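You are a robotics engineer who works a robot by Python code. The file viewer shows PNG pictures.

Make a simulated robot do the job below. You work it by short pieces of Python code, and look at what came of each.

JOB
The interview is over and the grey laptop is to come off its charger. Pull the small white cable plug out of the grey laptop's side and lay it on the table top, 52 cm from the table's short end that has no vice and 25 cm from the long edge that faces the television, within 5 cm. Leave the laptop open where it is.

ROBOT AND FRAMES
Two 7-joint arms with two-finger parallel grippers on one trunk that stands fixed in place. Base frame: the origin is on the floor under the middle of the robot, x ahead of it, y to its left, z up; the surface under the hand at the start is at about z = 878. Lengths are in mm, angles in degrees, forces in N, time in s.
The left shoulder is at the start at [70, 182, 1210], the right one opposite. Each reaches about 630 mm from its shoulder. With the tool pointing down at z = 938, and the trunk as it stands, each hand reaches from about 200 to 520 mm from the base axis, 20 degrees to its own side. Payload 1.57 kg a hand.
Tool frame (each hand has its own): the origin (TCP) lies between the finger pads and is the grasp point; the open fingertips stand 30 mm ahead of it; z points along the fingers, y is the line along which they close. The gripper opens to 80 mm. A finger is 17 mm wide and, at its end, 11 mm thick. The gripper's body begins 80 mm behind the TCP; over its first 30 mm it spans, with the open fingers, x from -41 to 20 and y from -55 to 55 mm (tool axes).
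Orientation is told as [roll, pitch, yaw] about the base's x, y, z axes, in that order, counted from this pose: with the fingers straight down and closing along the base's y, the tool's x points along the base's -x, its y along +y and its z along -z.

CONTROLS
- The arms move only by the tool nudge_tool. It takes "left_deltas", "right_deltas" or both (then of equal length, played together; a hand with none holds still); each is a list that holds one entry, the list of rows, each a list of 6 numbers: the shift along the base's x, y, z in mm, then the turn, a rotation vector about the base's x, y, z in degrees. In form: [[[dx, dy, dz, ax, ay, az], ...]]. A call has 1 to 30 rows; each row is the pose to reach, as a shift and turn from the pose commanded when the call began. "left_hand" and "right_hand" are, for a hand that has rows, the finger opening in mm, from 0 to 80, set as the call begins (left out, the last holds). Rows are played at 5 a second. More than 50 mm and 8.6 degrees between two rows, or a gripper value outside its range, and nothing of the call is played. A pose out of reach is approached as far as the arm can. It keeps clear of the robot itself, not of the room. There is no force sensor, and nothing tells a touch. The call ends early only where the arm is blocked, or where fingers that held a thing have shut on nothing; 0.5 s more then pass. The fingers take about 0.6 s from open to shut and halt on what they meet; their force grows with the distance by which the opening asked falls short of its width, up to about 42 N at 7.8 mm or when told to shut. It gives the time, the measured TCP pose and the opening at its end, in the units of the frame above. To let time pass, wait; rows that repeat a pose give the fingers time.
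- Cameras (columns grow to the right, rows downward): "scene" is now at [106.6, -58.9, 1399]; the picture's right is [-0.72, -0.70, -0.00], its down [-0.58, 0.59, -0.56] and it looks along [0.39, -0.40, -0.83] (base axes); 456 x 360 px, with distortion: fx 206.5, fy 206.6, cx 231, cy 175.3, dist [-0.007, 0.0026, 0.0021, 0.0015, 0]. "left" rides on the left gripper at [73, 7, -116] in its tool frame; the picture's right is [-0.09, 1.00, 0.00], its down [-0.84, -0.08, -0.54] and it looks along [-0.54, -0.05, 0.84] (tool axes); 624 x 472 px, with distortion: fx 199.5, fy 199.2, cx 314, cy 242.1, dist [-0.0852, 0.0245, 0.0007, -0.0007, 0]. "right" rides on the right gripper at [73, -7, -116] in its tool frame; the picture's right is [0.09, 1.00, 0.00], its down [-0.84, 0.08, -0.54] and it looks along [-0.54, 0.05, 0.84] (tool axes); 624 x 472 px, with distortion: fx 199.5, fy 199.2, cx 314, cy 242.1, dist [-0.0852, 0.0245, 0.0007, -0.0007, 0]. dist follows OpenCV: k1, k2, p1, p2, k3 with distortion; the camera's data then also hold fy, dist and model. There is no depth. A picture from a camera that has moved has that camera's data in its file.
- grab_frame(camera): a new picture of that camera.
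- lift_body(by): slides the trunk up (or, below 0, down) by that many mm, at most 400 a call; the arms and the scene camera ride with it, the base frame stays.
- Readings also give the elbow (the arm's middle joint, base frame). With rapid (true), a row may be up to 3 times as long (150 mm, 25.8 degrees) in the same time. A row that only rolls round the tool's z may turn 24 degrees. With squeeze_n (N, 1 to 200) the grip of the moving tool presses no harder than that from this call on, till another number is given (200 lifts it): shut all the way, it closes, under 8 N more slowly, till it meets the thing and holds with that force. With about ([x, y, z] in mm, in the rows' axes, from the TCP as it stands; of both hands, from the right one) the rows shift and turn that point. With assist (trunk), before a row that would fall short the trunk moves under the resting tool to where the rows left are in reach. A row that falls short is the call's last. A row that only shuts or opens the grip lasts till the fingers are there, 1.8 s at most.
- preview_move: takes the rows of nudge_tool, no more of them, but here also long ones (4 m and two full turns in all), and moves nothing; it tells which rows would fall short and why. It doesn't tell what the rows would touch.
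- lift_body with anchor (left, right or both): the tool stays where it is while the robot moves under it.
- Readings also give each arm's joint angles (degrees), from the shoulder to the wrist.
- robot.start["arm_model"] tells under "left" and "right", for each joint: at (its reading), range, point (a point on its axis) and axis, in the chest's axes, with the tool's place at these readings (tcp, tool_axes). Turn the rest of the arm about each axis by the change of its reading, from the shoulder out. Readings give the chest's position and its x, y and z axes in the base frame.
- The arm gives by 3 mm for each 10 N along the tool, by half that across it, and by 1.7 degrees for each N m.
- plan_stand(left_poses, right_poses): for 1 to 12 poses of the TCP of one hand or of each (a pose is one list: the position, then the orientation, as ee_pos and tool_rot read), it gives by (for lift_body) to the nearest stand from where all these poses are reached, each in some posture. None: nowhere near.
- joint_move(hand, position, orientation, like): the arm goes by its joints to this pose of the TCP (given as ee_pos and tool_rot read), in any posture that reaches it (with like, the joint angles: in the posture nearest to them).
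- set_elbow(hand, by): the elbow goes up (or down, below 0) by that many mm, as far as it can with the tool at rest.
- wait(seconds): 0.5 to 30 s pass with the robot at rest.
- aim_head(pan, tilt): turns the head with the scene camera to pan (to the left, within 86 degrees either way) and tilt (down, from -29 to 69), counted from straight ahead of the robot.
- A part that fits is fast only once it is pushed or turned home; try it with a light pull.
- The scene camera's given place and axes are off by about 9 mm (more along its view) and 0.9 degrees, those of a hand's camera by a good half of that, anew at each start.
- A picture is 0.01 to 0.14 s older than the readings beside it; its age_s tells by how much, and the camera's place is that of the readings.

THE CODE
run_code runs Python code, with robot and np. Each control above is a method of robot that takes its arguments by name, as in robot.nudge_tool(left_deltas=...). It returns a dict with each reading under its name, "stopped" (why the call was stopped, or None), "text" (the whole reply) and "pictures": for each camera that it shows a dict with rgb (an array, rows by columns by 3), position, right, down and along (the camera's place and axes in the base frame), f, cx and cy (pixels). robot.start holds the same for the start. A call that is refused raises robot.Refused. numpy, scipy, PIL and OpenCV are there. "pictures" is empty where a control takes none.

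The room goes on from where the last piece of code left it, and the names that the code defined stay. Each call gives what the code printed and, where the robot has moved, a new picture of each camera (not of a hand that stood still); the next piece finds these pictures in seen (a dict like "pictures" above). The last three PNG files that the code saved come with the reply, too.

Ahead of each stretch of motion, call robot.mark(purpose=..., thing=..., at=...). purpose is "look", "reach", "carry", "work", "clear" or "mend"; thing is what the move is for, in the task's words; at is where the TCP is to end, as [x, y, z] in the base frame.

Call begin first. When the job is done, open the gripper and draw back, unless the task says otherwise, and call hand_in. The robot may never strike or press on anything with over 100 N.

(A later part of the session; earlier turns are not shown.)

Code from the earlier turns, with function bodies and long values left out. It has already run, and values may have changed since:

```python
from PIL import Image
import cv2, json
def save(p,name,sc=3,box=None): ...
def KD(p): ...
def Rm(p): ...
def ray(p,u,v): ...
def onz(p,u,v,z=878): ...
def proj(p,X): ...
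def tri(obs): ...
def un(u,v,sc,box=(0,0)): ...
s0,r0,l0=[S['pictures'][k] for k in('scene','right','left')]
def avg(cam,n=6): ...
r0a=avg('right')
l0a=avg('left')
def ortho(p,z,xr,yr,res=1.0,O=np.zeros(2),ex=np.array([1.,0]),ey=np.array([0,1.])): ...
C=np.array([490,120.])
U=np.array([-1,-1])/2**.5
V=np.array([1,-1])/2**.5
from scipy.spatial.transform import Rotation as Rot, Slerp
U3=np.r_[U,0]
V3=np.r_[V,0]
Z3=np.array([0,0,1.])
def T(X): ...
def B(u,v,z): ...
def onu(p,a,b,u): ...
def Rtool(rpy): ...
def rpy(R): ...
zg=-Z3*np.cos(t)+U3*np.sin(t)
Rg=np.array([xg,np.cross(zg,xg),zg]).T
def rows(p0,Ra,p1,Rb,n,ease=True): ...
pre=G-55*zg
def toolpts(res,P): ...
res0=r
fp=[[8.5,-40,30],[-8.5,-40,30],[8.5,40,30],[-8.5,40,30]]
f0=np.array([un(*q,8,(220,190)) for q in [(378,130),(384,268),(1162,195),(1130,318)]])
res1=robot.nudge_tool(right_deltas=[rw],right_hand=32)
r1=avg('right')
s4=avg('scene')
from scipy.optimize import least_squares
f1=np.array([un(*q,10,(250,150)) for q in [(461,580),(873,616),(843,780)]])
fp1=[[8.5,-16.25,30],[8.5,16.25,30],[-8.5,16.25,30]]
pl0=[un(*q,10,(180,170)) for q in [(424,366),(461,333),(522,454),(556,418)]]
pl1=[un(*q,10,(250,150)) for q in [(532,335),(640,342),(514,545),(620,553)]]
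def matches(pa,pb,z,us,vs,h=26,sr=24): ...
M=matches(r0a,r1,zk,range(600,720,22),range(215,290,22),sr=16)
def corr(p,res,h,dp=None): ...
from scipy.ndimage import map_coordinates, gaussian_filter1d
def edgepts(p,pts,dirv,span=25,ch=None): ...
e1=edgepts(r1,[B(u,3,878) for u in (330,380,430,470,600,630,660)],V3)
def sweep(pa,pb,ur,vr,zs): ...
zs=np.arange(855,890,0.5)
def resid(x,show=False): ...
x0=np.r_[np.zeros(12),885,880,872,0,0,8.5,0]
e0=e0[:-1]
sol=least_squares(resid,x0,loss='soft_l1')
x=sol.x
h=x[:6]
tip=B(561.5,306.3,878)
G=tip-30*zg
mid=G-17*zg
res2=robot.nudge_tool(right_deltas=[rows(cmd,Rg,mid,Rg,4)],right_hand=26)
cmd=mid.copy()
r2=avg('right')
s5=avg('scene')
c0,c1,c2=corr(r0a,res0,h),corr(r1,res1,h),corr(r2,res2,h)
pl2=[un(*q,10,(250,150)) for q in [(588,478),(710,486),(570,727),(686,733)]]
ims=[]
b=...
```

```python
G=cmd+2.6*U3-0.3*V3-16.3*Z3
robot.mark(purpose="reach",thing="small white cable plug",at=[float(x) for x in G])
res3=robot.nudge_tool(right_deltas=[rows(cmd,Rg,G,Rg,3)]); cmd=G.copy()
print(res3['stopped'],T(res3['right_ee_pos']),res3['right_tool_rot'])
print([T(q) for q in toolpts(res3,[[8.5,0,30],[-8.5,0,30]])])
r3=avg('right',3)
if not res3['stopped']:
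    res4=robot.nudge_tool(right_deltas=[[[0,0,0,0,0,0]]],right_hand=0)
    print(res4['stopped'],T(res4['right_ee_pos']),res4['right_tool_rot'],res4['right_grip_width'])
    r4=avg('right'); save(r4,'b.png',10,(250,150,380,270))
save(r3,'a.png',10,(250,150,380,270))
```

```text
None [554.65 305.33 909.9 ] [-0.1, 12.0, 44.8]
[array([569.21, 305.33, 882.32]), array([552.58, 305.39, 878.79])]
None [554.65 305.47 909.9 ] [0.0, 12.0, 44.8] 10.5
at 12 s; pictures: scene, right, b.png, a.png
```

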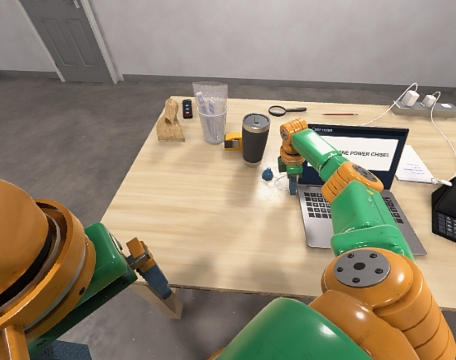

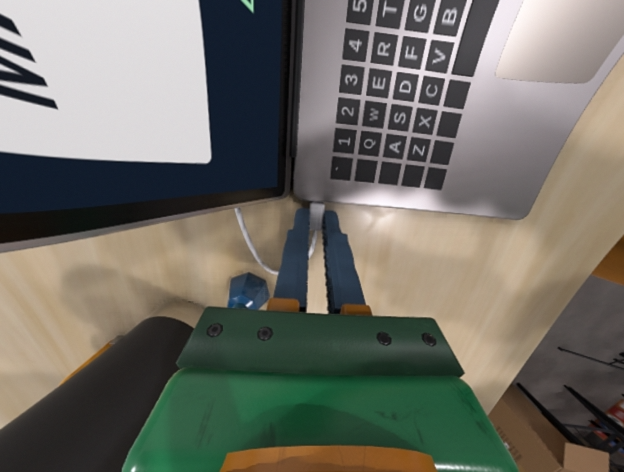

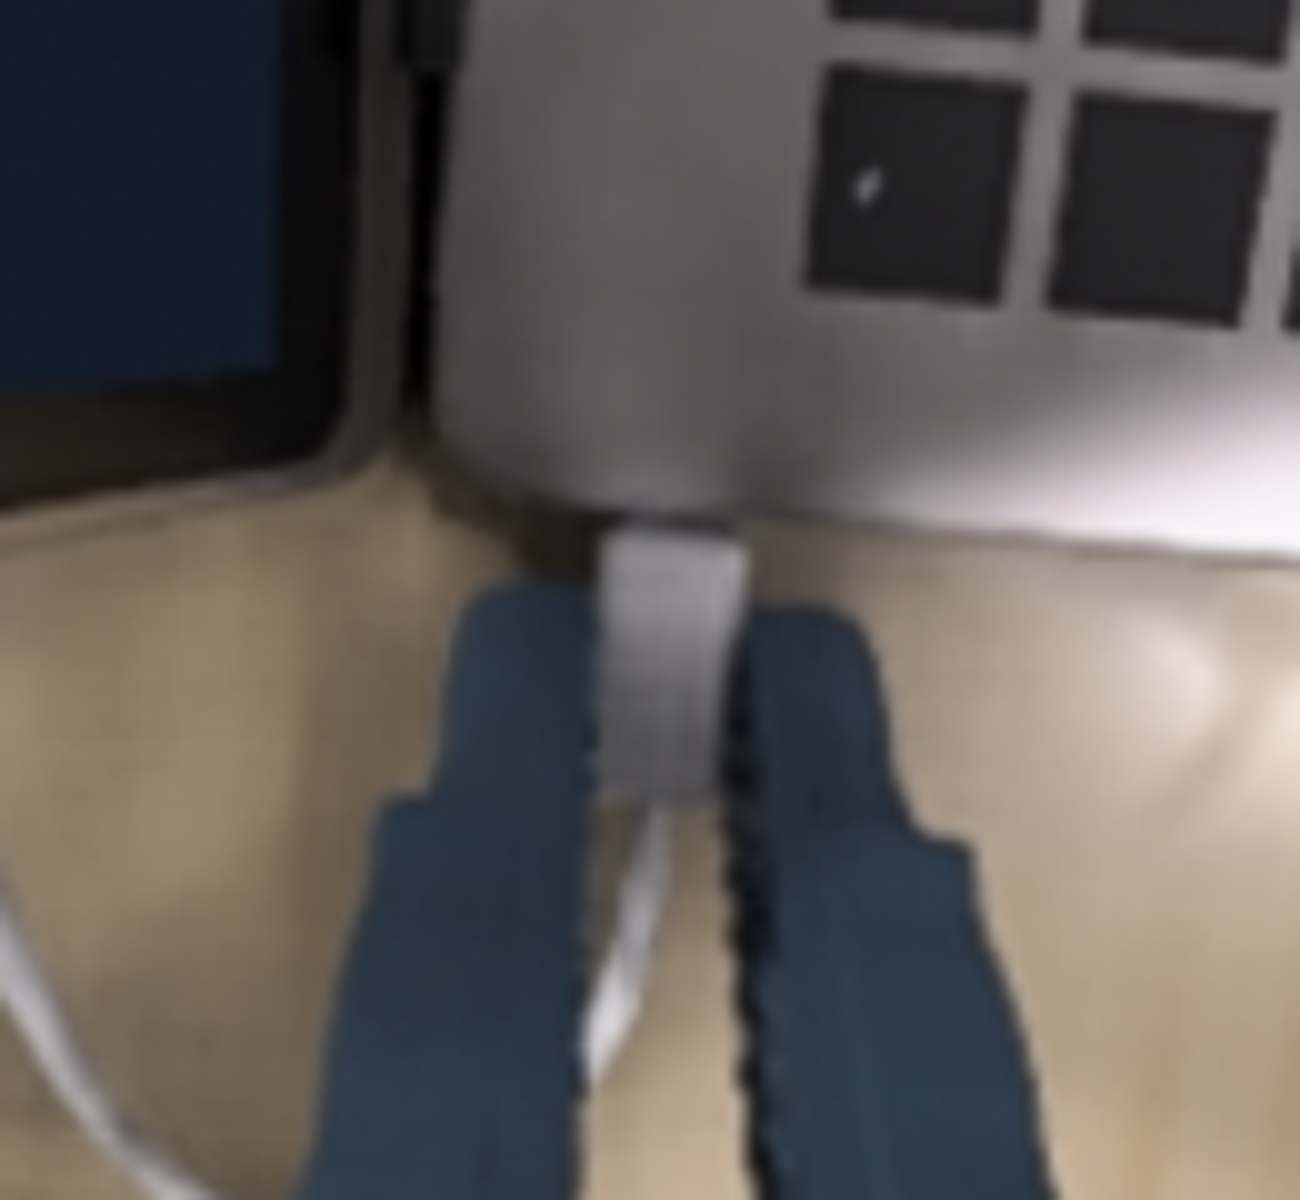

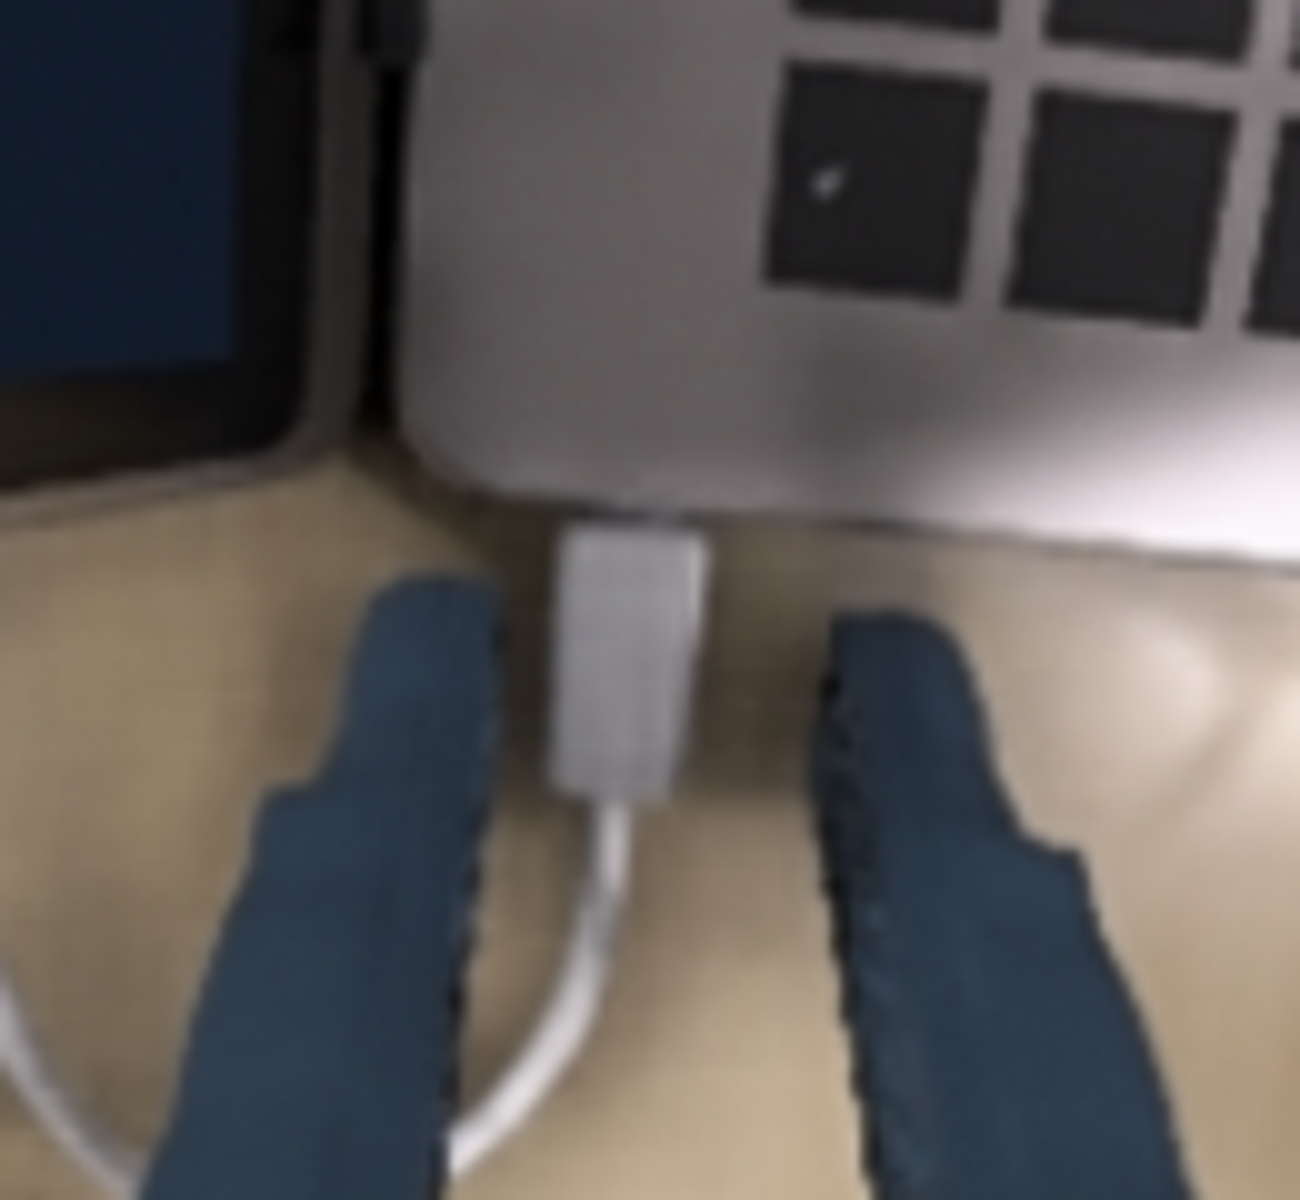

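```python
P1=cmd-14*U3
robot.mark(purpose="work",thing="small white cable plug",at=[float(x) for x in P1])
res5=robot.nudge_tool(right_deltas=[rows(cmd,Rg,P1,Rg,5)]); cmd=P1.copy()
print(res5['stopped'],T(res5['right_ee_pos']),res5['right_tool_rot'],res5['right_grip_width'])
r5=avg('right'); save(r5,'b.png',10,(250,150,380,270))
c4,c5=corr(r4,res4,h),corr(r5,res5,h)
ims=[]
for p in (c2,c4,c5):
    im=ortho(p,887,(520,700),(90,340),1/3,C,U,V).copy()
    for a in range(550,700,25): cv2.line(im,((a-520)*3,0),((a-520)*3,im.shape[0]),(255,0,0),1)
    for b in range(100,340,50): cv2.line(im,(0,(340-b)*3),(im.shape[1],(340-b)*3),(255,0,0),1)
    ims.append(im)
Image.fromarray(np.hstack(ims)).save('o.png')
```

```text
None [542.21 304.48 909.  ] [0.0, 12.0, 44.8] 10.5
at 14 s; pictures: scene, right, b.png, o.png
```

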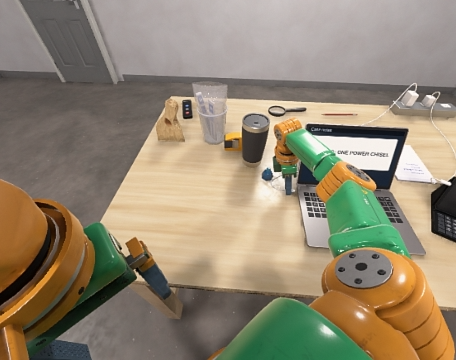

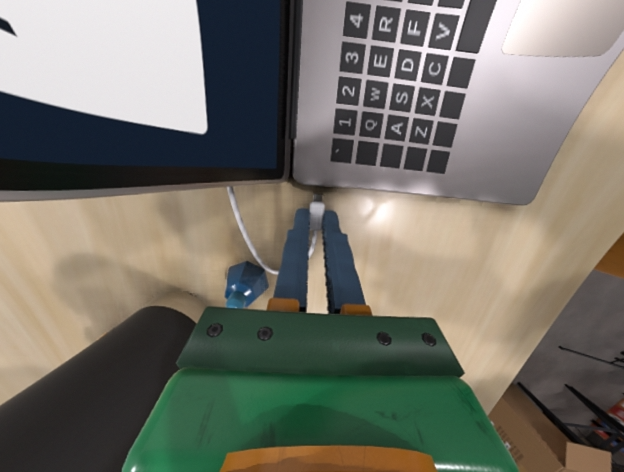

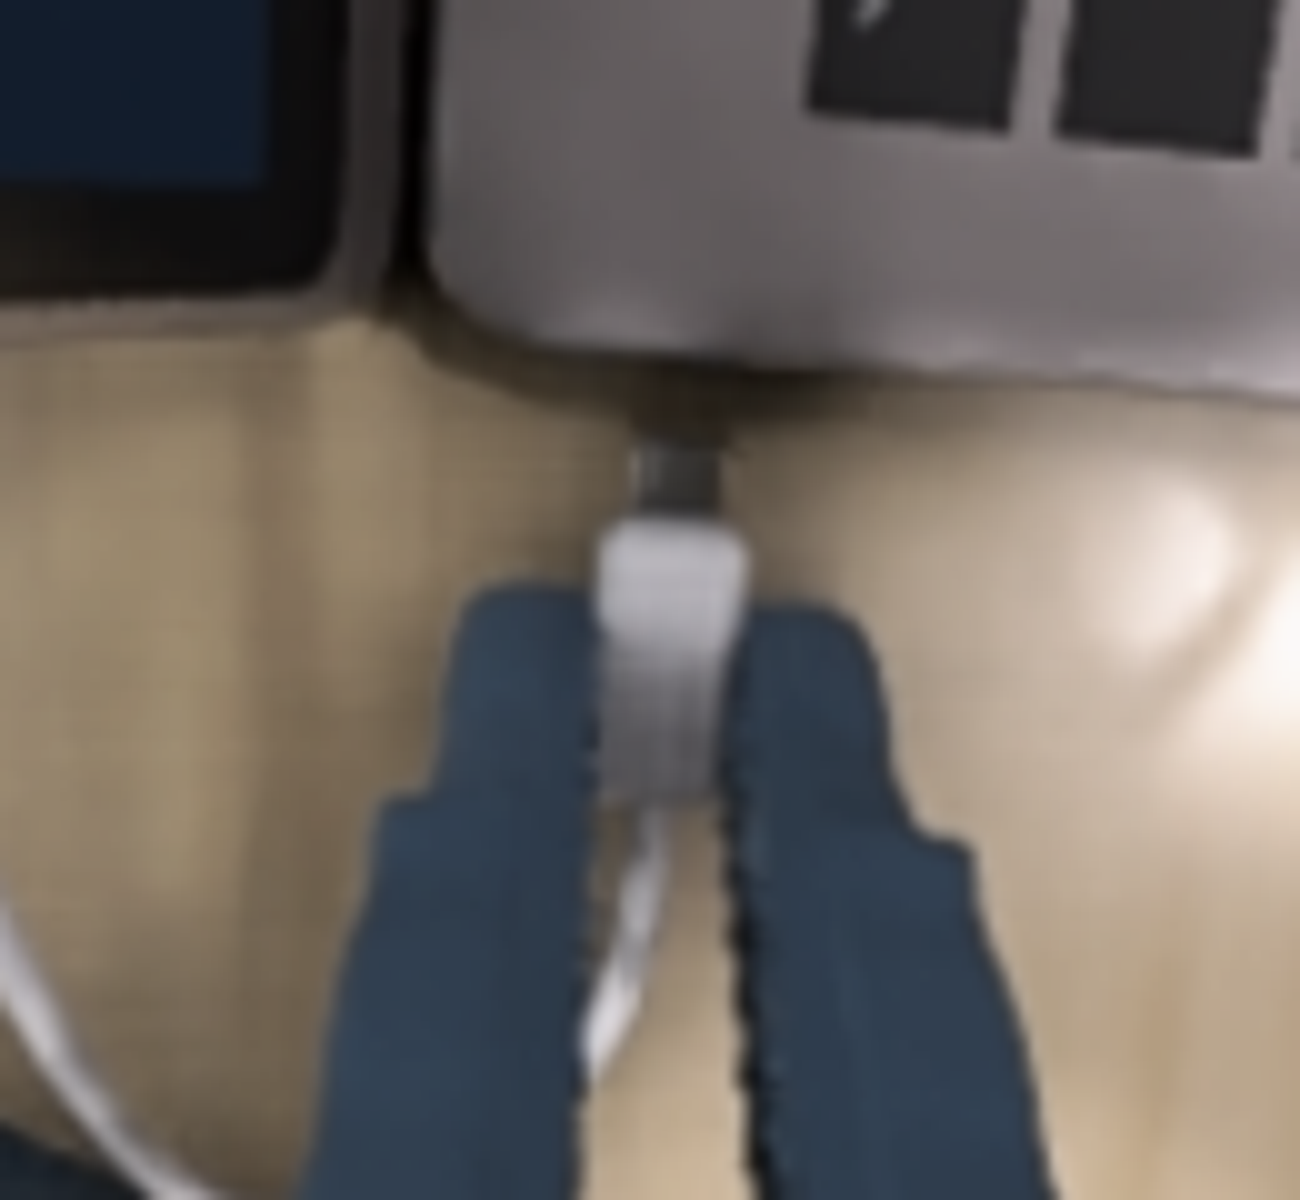

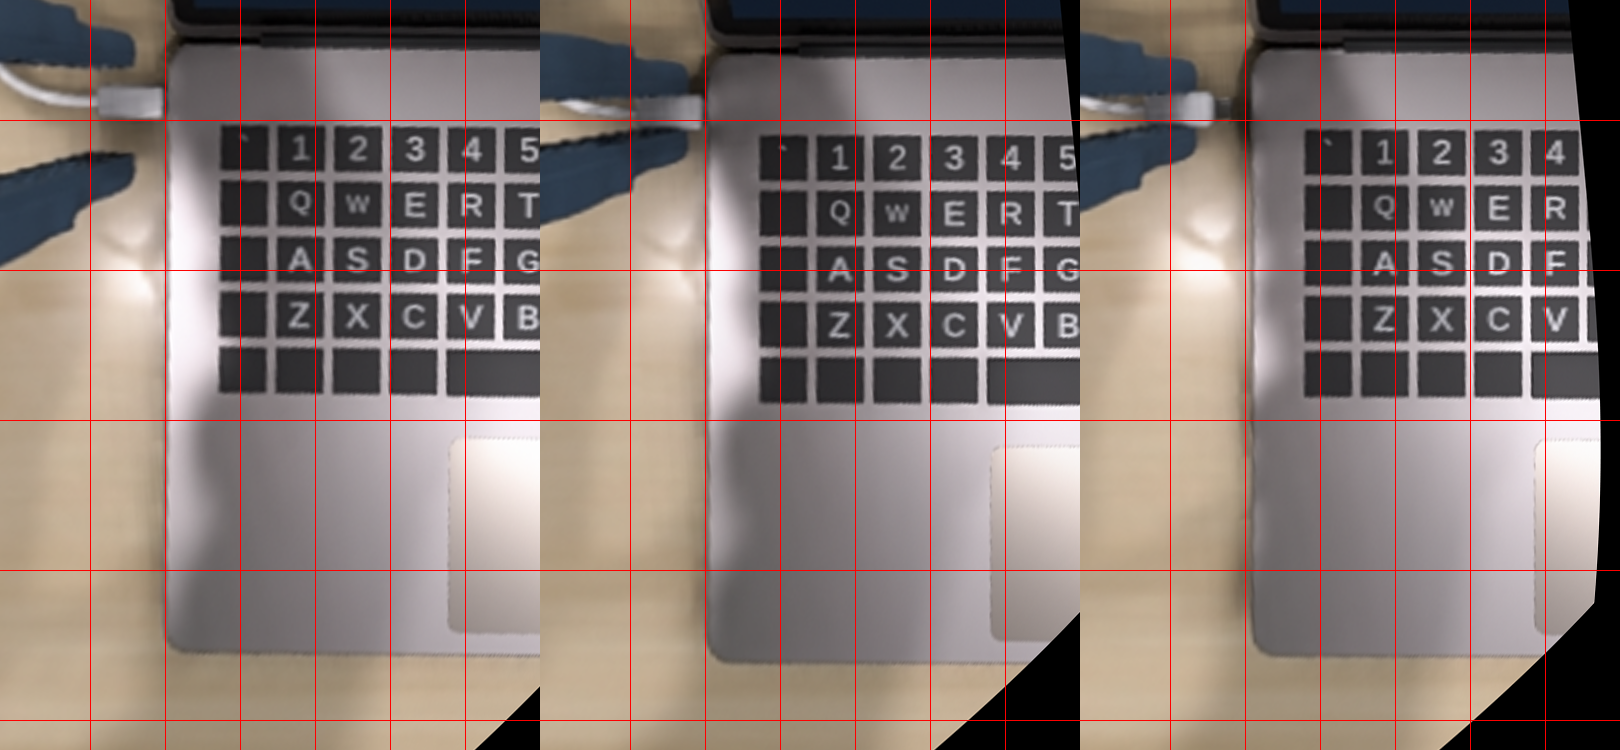

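```python
zt=876.5
for n,p,vs,us,ug in (('right',c0,(20,40,60,80),(100,200,300,400),8),('left',l0a,(30,80,150,220,300),(100,250,400,520),-8),('scene',s4,(180,250,350,450),(300,350,400,450),-18)):
    ee=edgepts(p,[B(ug,v,zt) for v in vs],U3); en=edgepts(p,[B(u,-3,zt) for u in us],V3,span=20)
    print(n,np.array([T(onz(p,*q,zt))[0] for q in ee]),np.array([T(onz(p,*q,zt))[1] for q in en]))
print('plug left',T(onz(l0,*un(355,335,10,(70,190)),883)),'scene',T(onz(s4,*un(881,569,3),883)))
off=B(562.7,306,881.5)-np.array(res4['right_ee_pos']);print(off)
print(T(cmd))
```

```text
right [-10.21  -9.96  -9.46  -9.96] [5.01 5.01 5.76 5.01]
left [-11.01 -11.02 -10.78 -10.79 -11.3 ] [0.23 1.23 1.72 1.97]
scene [-18.47 -18.73 -19.23 -20.49] [-13.5  -12.25 -12.   -19.76]
plug left [568.69 312.96 883.  ] scene [552.82 291.26 883.  ]
[ -5.31  -6.06 -28.4 ]
[540.33 306.   907.67]
at 14 s; pictures: none, as the robot has not moved
```

```python
P2=B(503,257,906.5); Rp=Rot.from_rotvec([0,0,-30],degrees=True).as_matrix()@Rg
n=8; rw=[]
for i in range(1,n+1):
    t_=i/n; s=min(1,t_/0.92); s=3*s*s-2*s**3
    d=(P2-cmd)*s+Z3*14*np.sin(np.pi*t_)**1.3 if i<n else (P2-cmd)
    rw.append([float(a) for a in d]+[0,0,-30*s])
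pv=robot.preview_move(right_deltas=[rw])['text'];print(pv)
if 'every row' in pv:
    robot.mark(purpose="carry",thing="small white cable plug",at=[float(x) for x in P2])
    res6=robot.nudge_tool(right_deltas=[rw]); cmd=P2.copy()
    print(res6['stopped'],T(res6['right_ee_pos']),res6['right_tool_rot'],res6['right_grip_width'])
    r6=avg('right'); save(r6,'b.png',6,(210,130,420,320)); s6=avg('scene'); save(s6,'s4.png',8,(220,120,340,230))
```

```text
every row is in reach
None [506.15 255.41 909.6 ] [-0.5, 12.2, 14.9] 10.5
at 16 s; pictures: scene, right, b.png, s4.png
```

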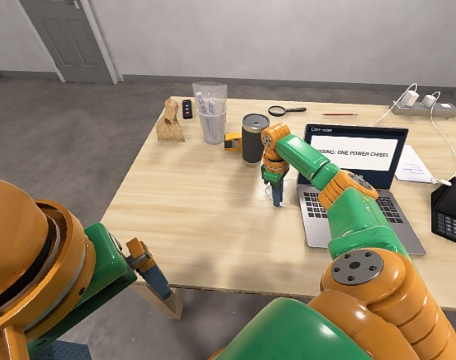

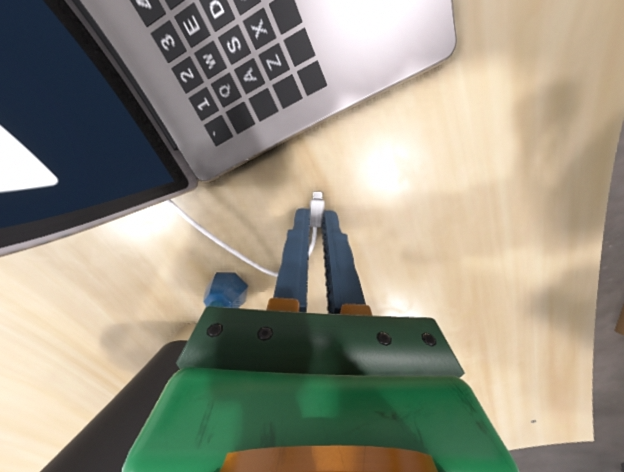

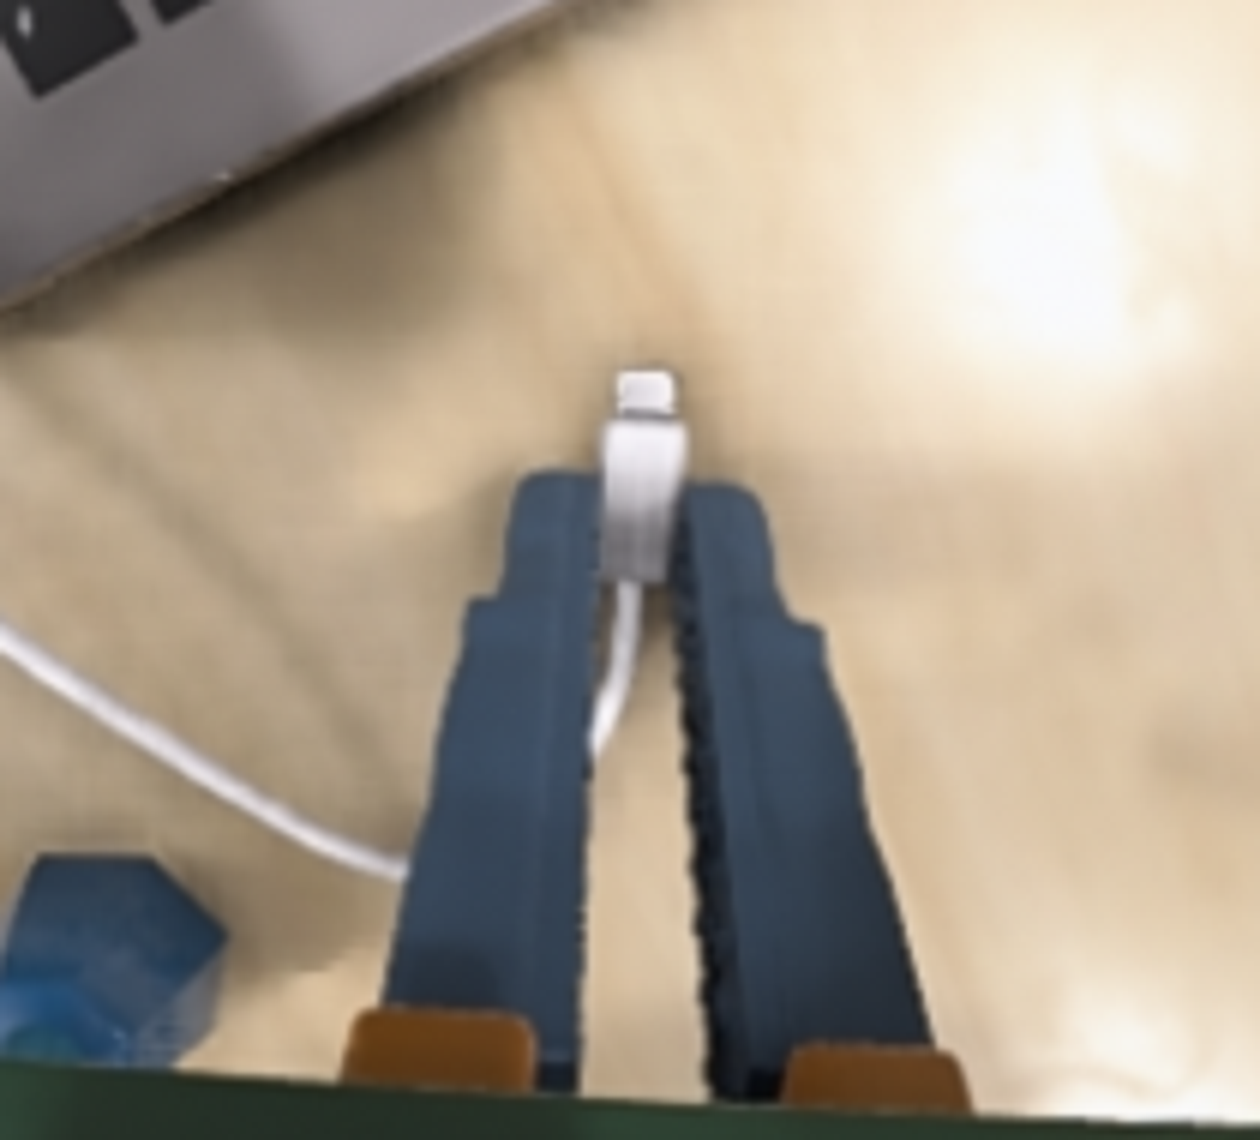

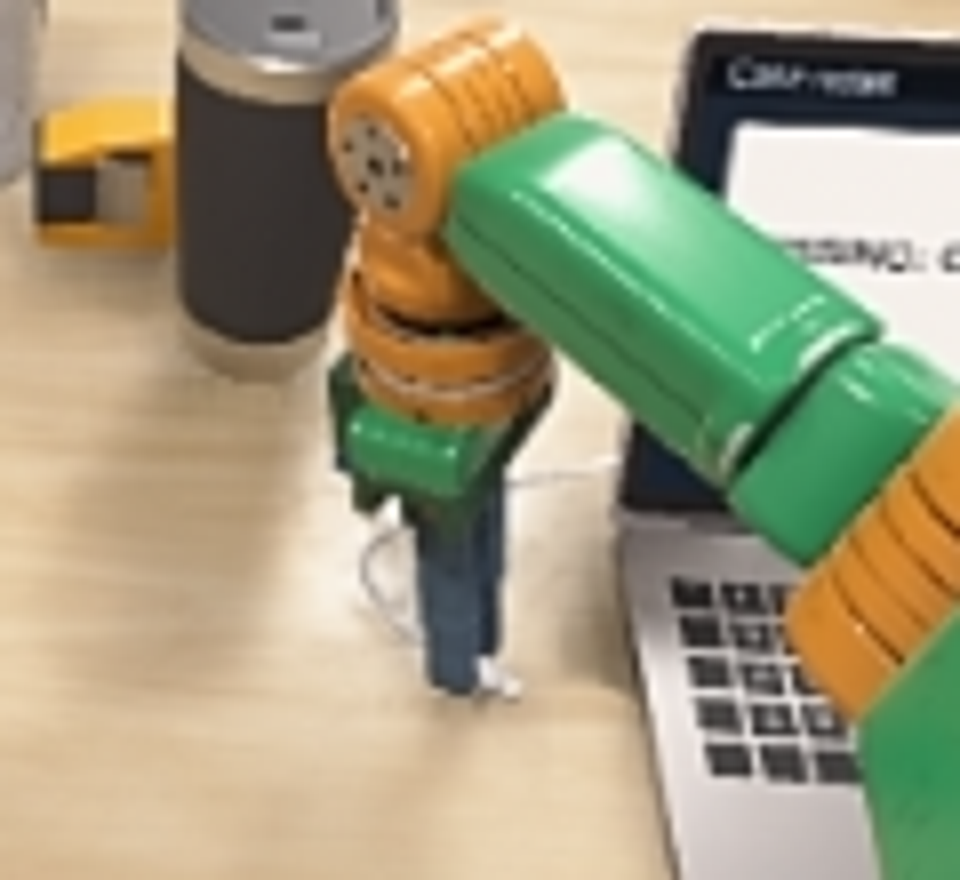

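```python
P3=cmd+125*Z3-25*V3
robot.mark(purpose="clear",thing="small white cable plug",at=[float(x) for x in P3])
res7=robot.nudge_tool(right_deltas=[[[0,0,0,0,0,0]]],right_hand=34)
print(res7['stopped'],res7['right_grip_width'])
rw=[[float(a) for a in (z*Z3-v*V3)]+[0,0,0] for z,v in ((8,0),(28,1),(58,6),(90,15),(114,22),(125,25))]
res8=robot.nudge_tool(right_deltas=[rw]); cmd=P3.copy()
print(res8['stopped'],T(res8['right_ee_pos']),res8['right_grip_width'])
r8=avg('right'); s8=avg('scene'); l8=avg('left')
save(r8,'b.png',2.3); save(s8,'s4.png',3)
c8=corr(r8,res8,h); ims=[]
for p,(u0,v0) in ((c8,(-10,5)),(l8,(-11,1.5)),(s8,(-19,-12.5))):
    im=ortho(p,880,(420+u0,620+u0),(170+v0,420+v0),1/2.5,C,U,V).copy()
    cv2.circle(im,(250,425),125,(255,0,0),1); cv2.drawMarker(im,(250,425),(255,0,0),cv2.MARKER_CROSS,8)
    ims.append(im)
Image.fromarray(np.hstack(ims)).save('o.png')
```

```text
None 33.0
None [ 502.12  232.28 1033.4 ] 33.8
at 19 s; pictures: scene, right, b.png, s4.png, o.png
```

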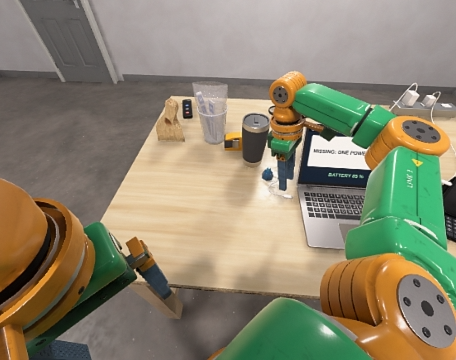

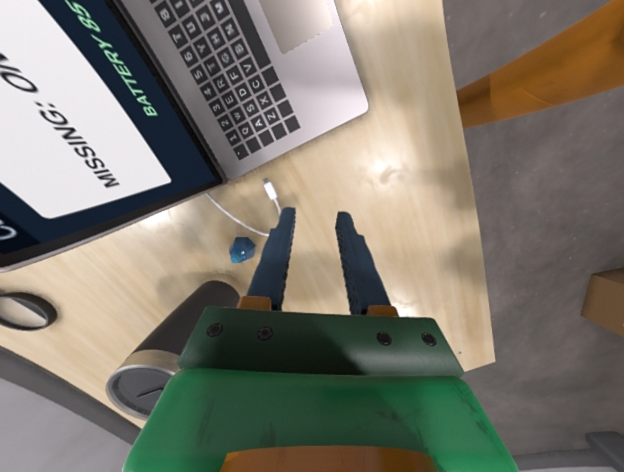

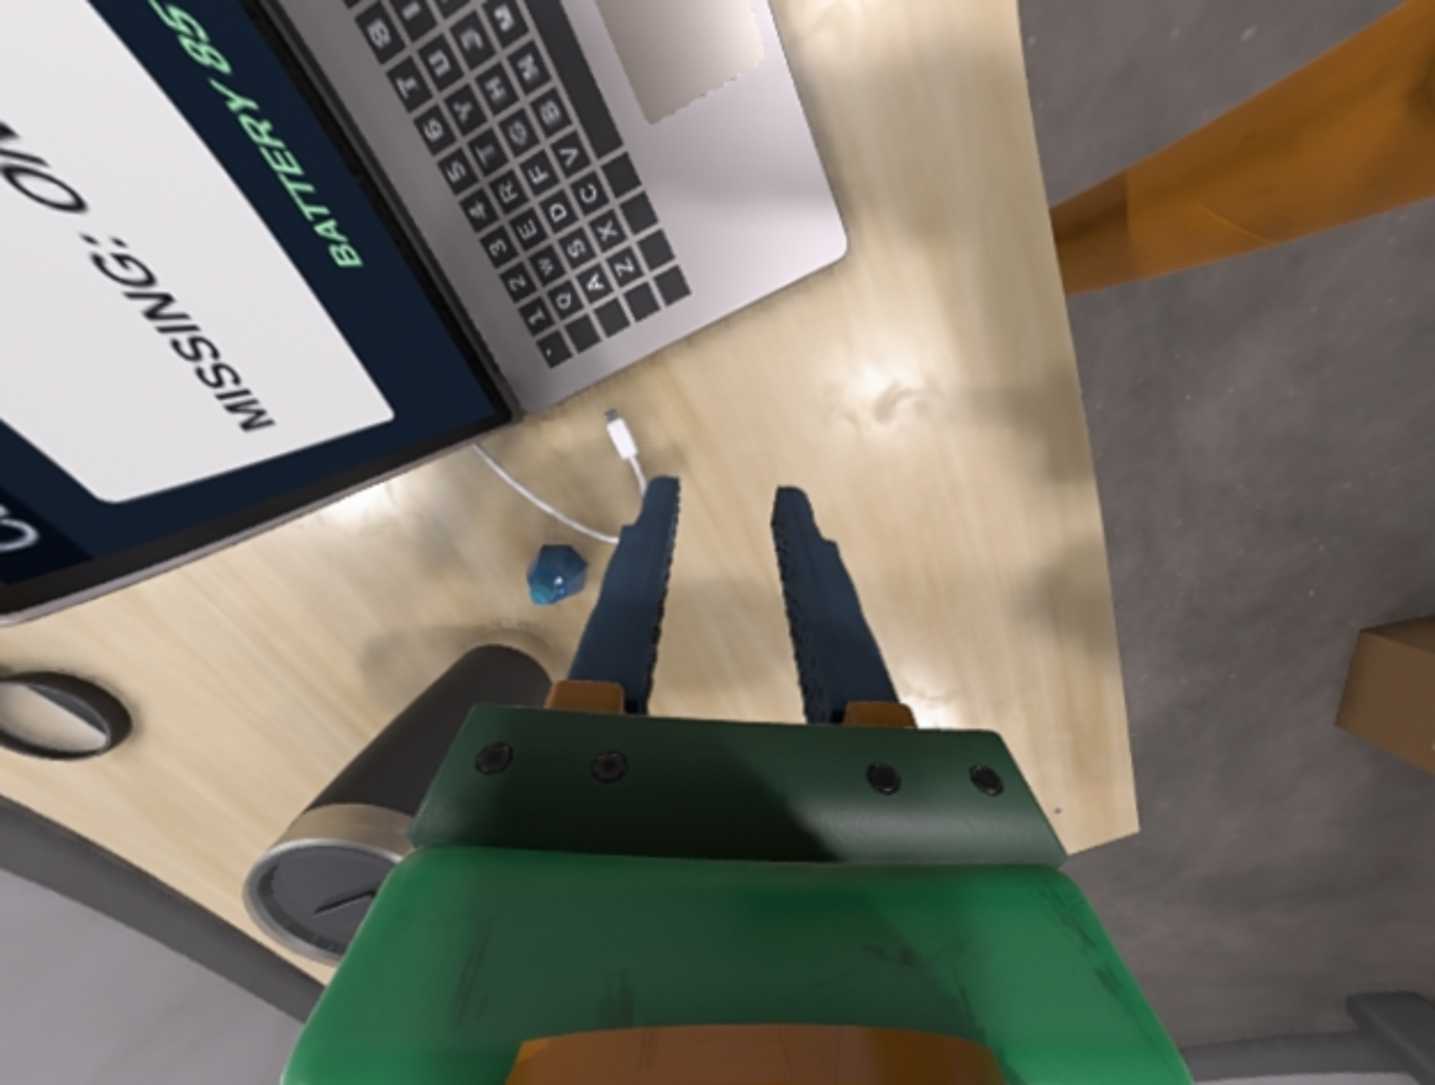

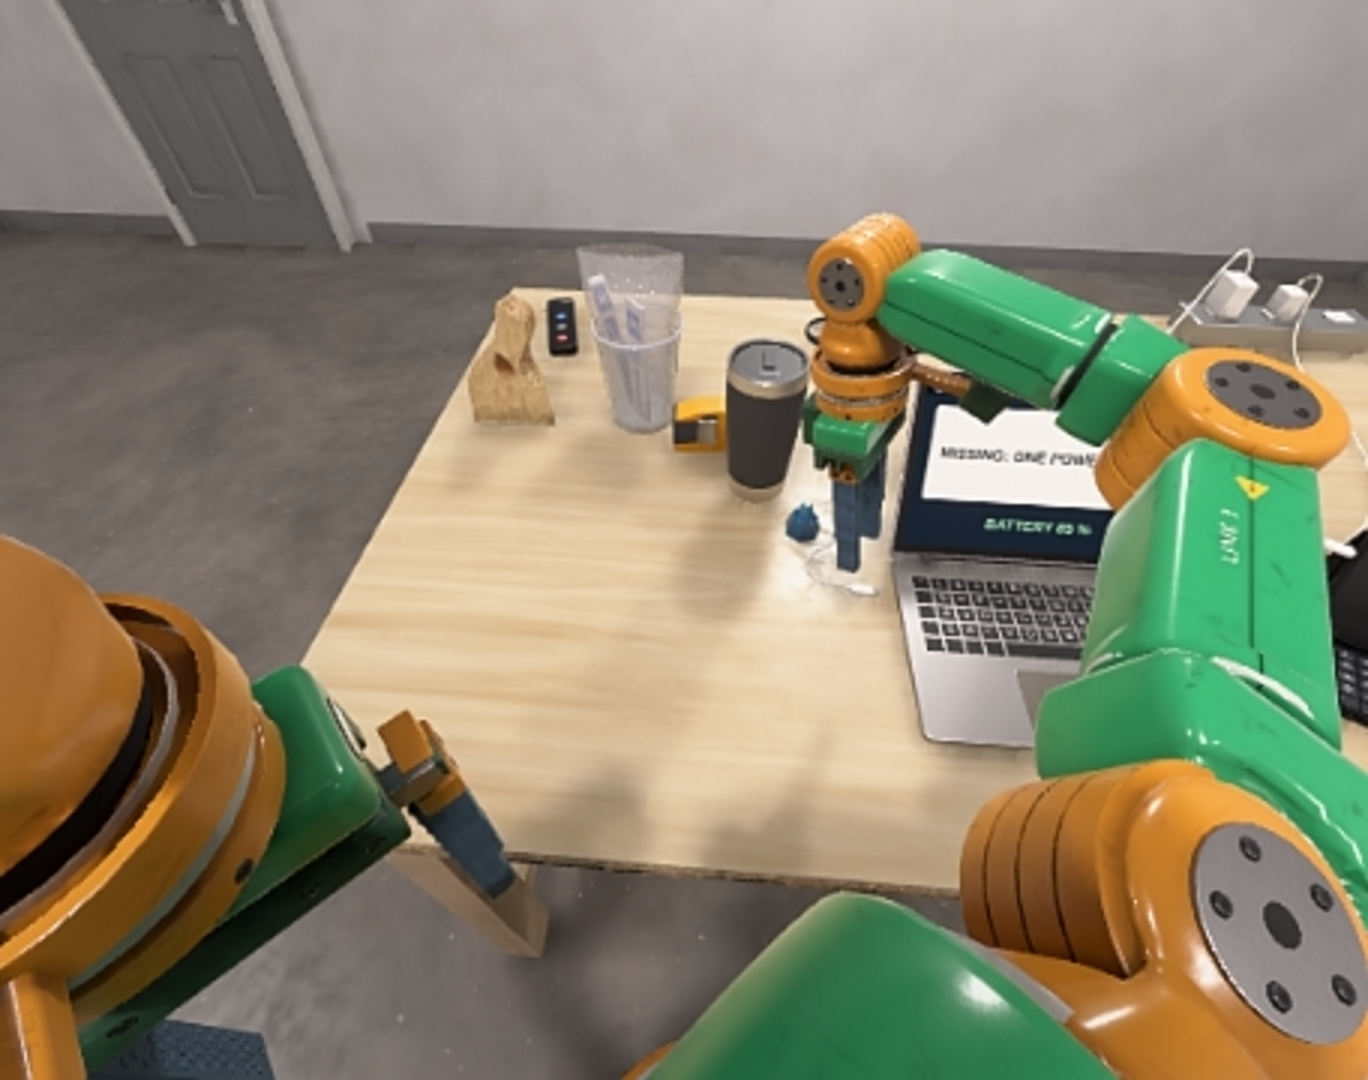

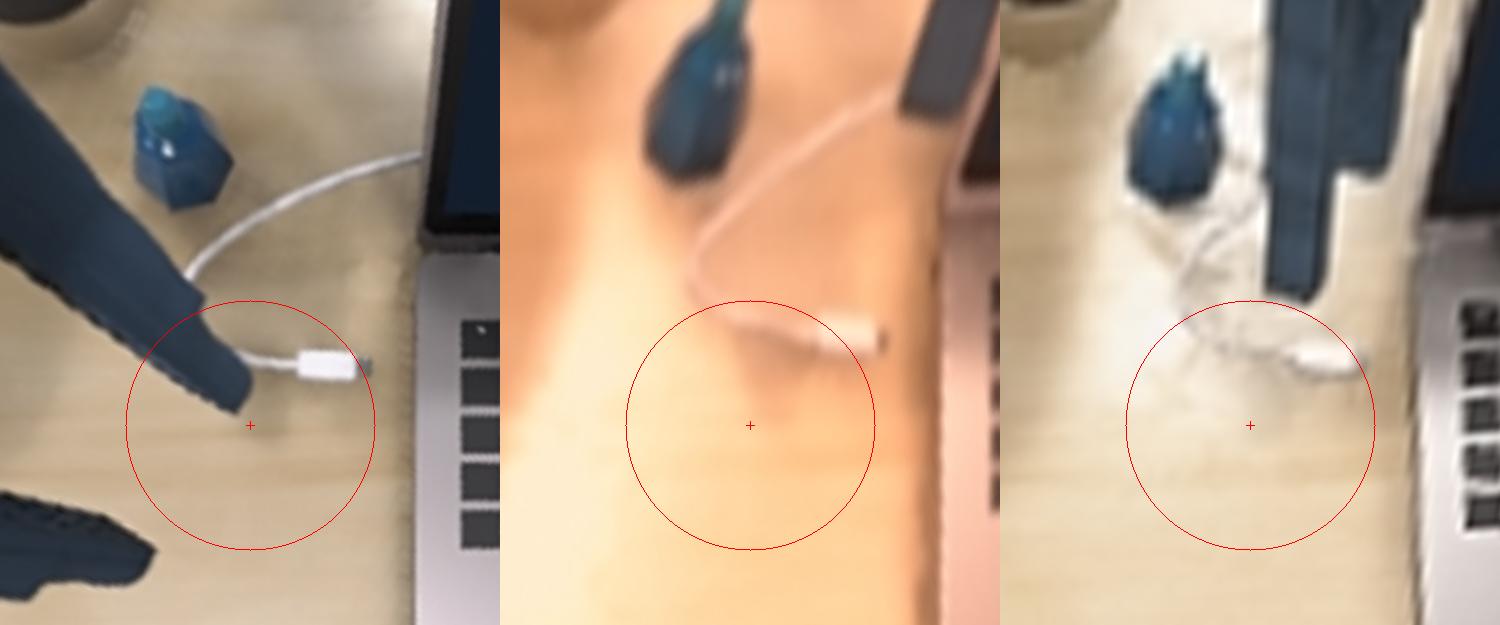

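```python
import time
time.sleep(2.5)
r9=avg('right'); c9=corr(r9,res8,h)
def crop(p,box,sc): return np.array(Image.fromarray(np.asarray(p['rgb']).astype('uint8')).crop(box).resize(((box[2]-box[0])*sc,(box[3]-box[1])*sc),Image.BICUBIC))
Image.fromarray(np.hstack([crop(p,(230,160,310,240),10) for p in (r8,r9)])).save('a.png')
Image.fromarray(np.vstack([crop(p,(330,75,456,135),8) for p in (s4,s6,s8)])).save('b.png')
c6=corr(r6,res6,h)
ims=[]
for p in (c1,c6,c9):
    im=ortho(p,880,(420,620),(190,420),1/2.5,C,U,V).copy()
    for a in range(450,620,50): cv2.line(im,(int((a-420)*2.5),0),(int((a-420)*2.5),im.shape[0]),(255,0,0),1)
    for b in range(200,420,50): cv2.line(im,(0,int((420-b)*2.5)),(im.shape[1],int((420-b)*2.5)),(255,0,0),1)
    ims.append(im)
Image.fromarray(np.hstack(ims)).save('o.png')
for q in [(1090,376),(1130,357),(1165,330)]: print(T(onz(s4,*un(*q,3),879)))
print('charger',T(onz(s4,*un(1238,274,3),960)))
print('corner',T(onz(c8,*un(1139,831,2.3),877)))
```

```text
[901.83 686.35 879.  ]
[979.8  743.65 879.  ]
[1065.91  829.54  879.  ]
charger [1143.58  862.56  960.  ]
corner [ -6.09   5.89 877.  ]
at 19 s; pictures: a.png, b.png, o.png
```

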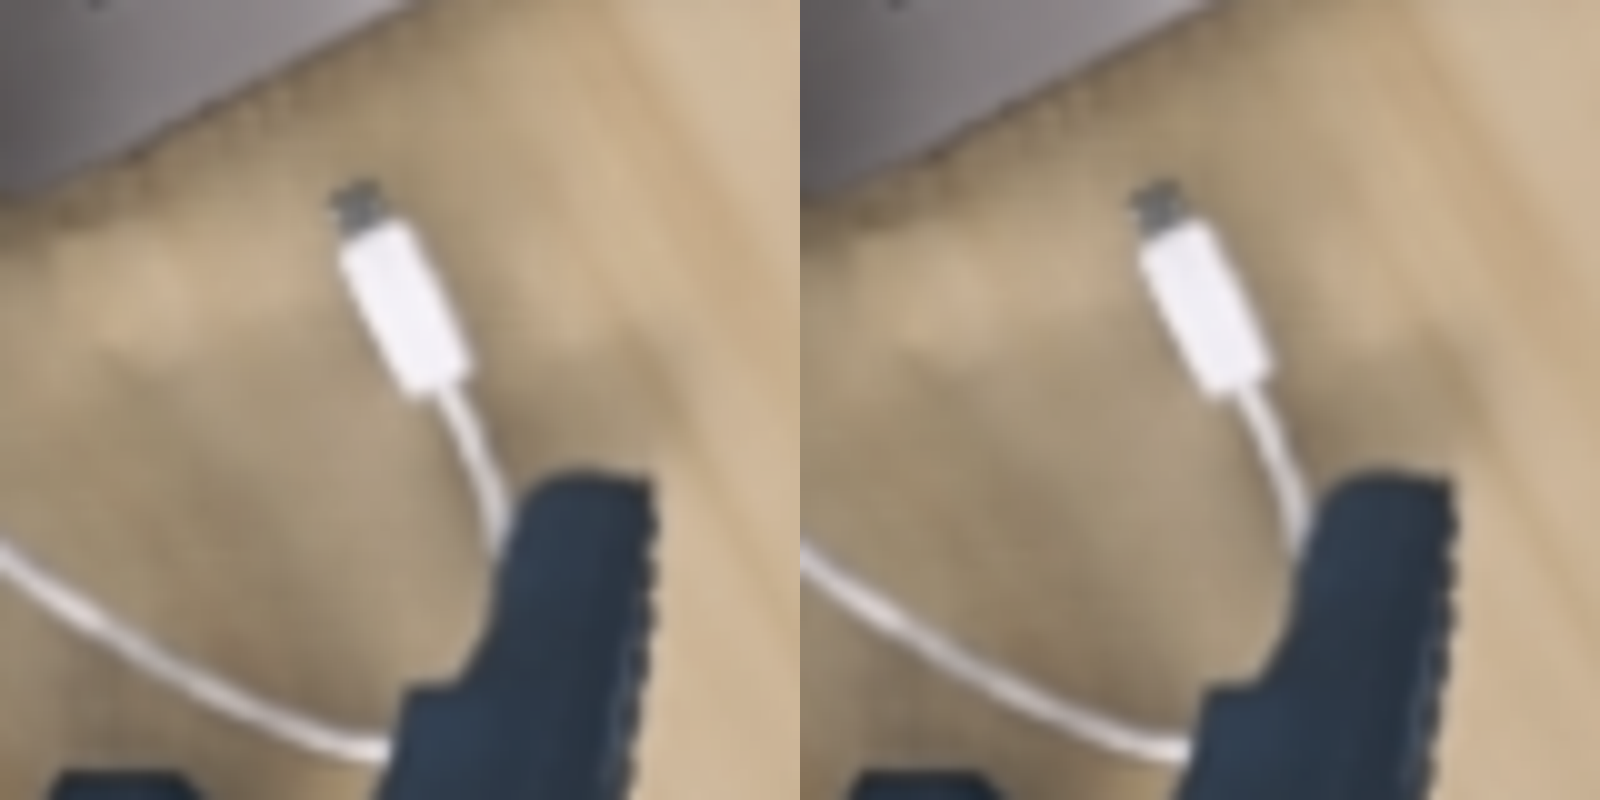

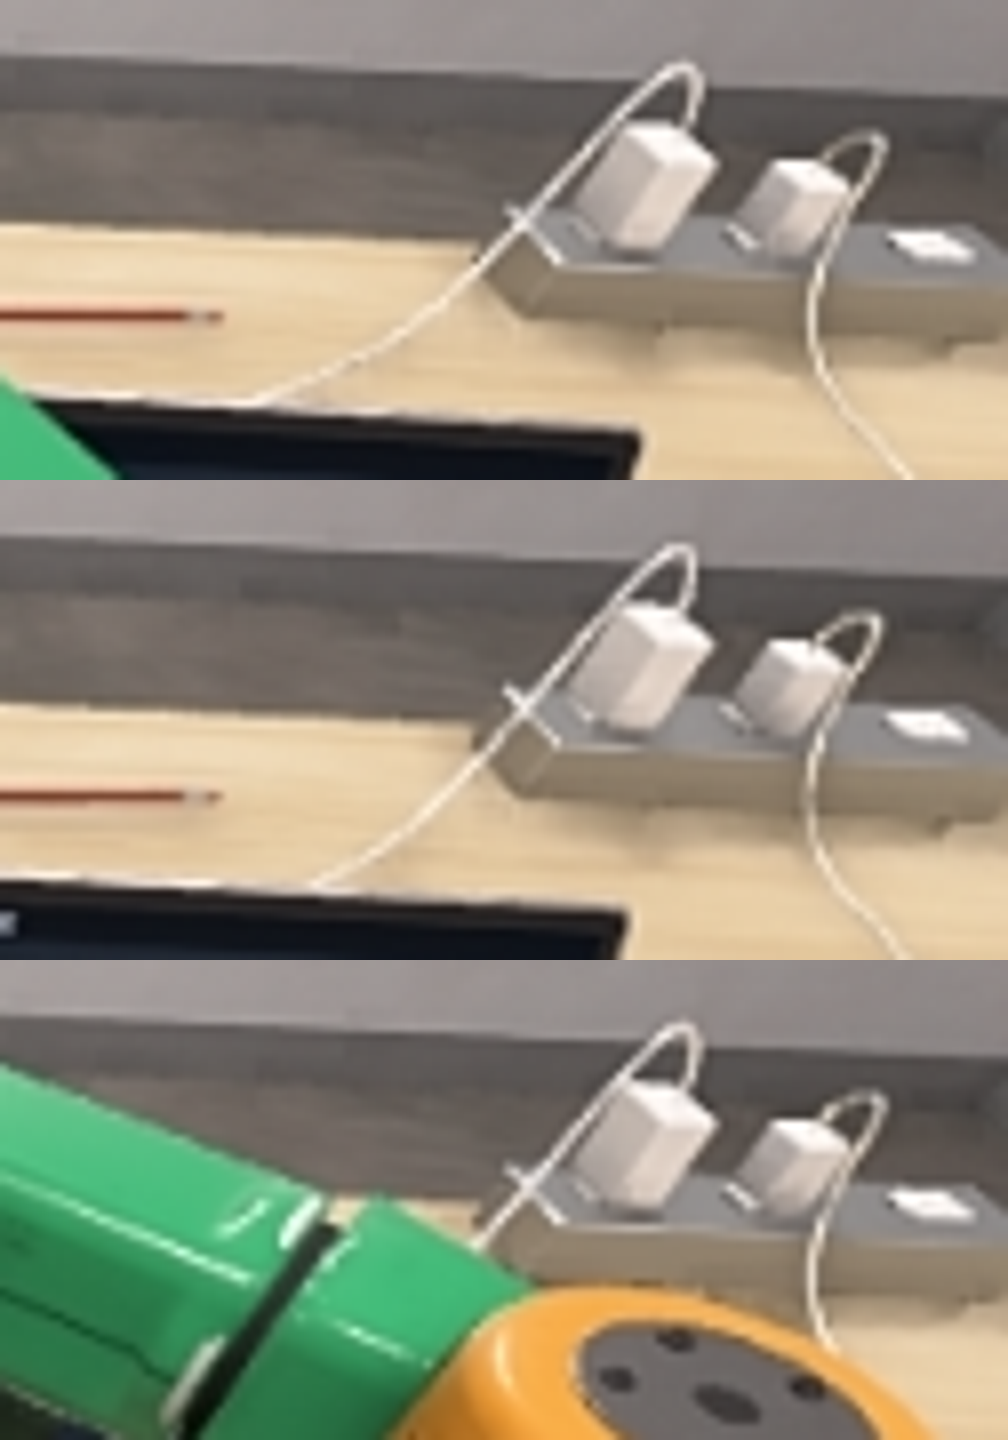

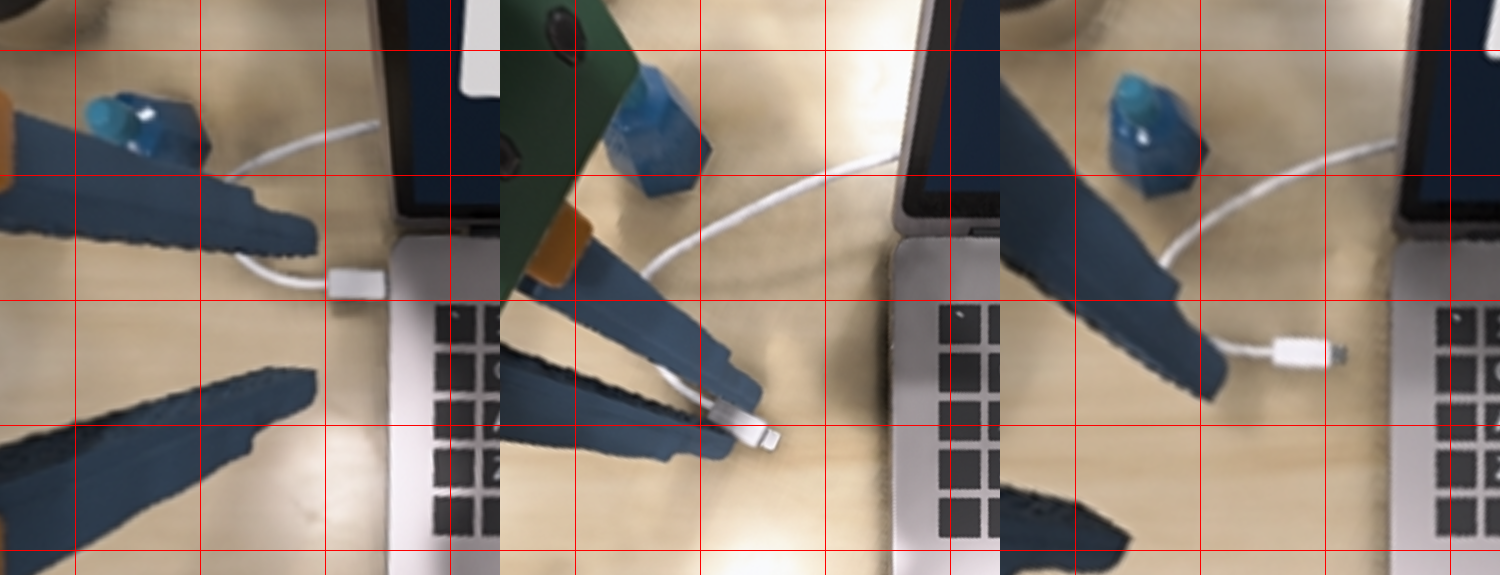

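```python
pc=onz(c9,*un(405,310,10,(230,160)),883); print(T(pc))
Rq=Rtool([0,4,42]); tip=np.r_[pc[:2],877.6]; G2=tip-30*Rq[:,2]
rv=Rot.from_matrix(Rq@Rp.T).as_rotvec(degrees=True); d=G2-cmd; rw=[]
for sx,sz in ((.12,.06),(.34,.22),(.6,.44),(.83,.66),(.96,.83),(1,.93),(1,.98),(1,1)):
    rw.append([float(a) for a in (d[0]*sx,d[1]*sx,d[2]*sz,*(rv*sx))])
pv=robot.preview_move(right_deltas=[rw+[list(d-38*U3-31*V3)+list(rv)]])['text'];print(pv)
if 'every row' in pv:
    robot.mark(purpose="mend",thing="small white cable plug",at=[float(x) for x in G2])
    res10=robot.nudge_tool(right_deltas=[rw]); cmd=G2.copy()
    print(res10['stopped'],T(cmd),T(res10['right_ee_pos']),res10['right_tool_rot'],res10['right_grip_width'])
    r10=avg('right'); save(r10,'b.png',10,(250,150,380,270))
```

```text
[540.62 278.53 883.  ]
every row is in reach
None [538.53 278.64 907.53] [540.16 278.25 907.7 ] [0.0, 4.0, 42.0] 33.8
at 21 s; pictures: scene, right, b.png
```

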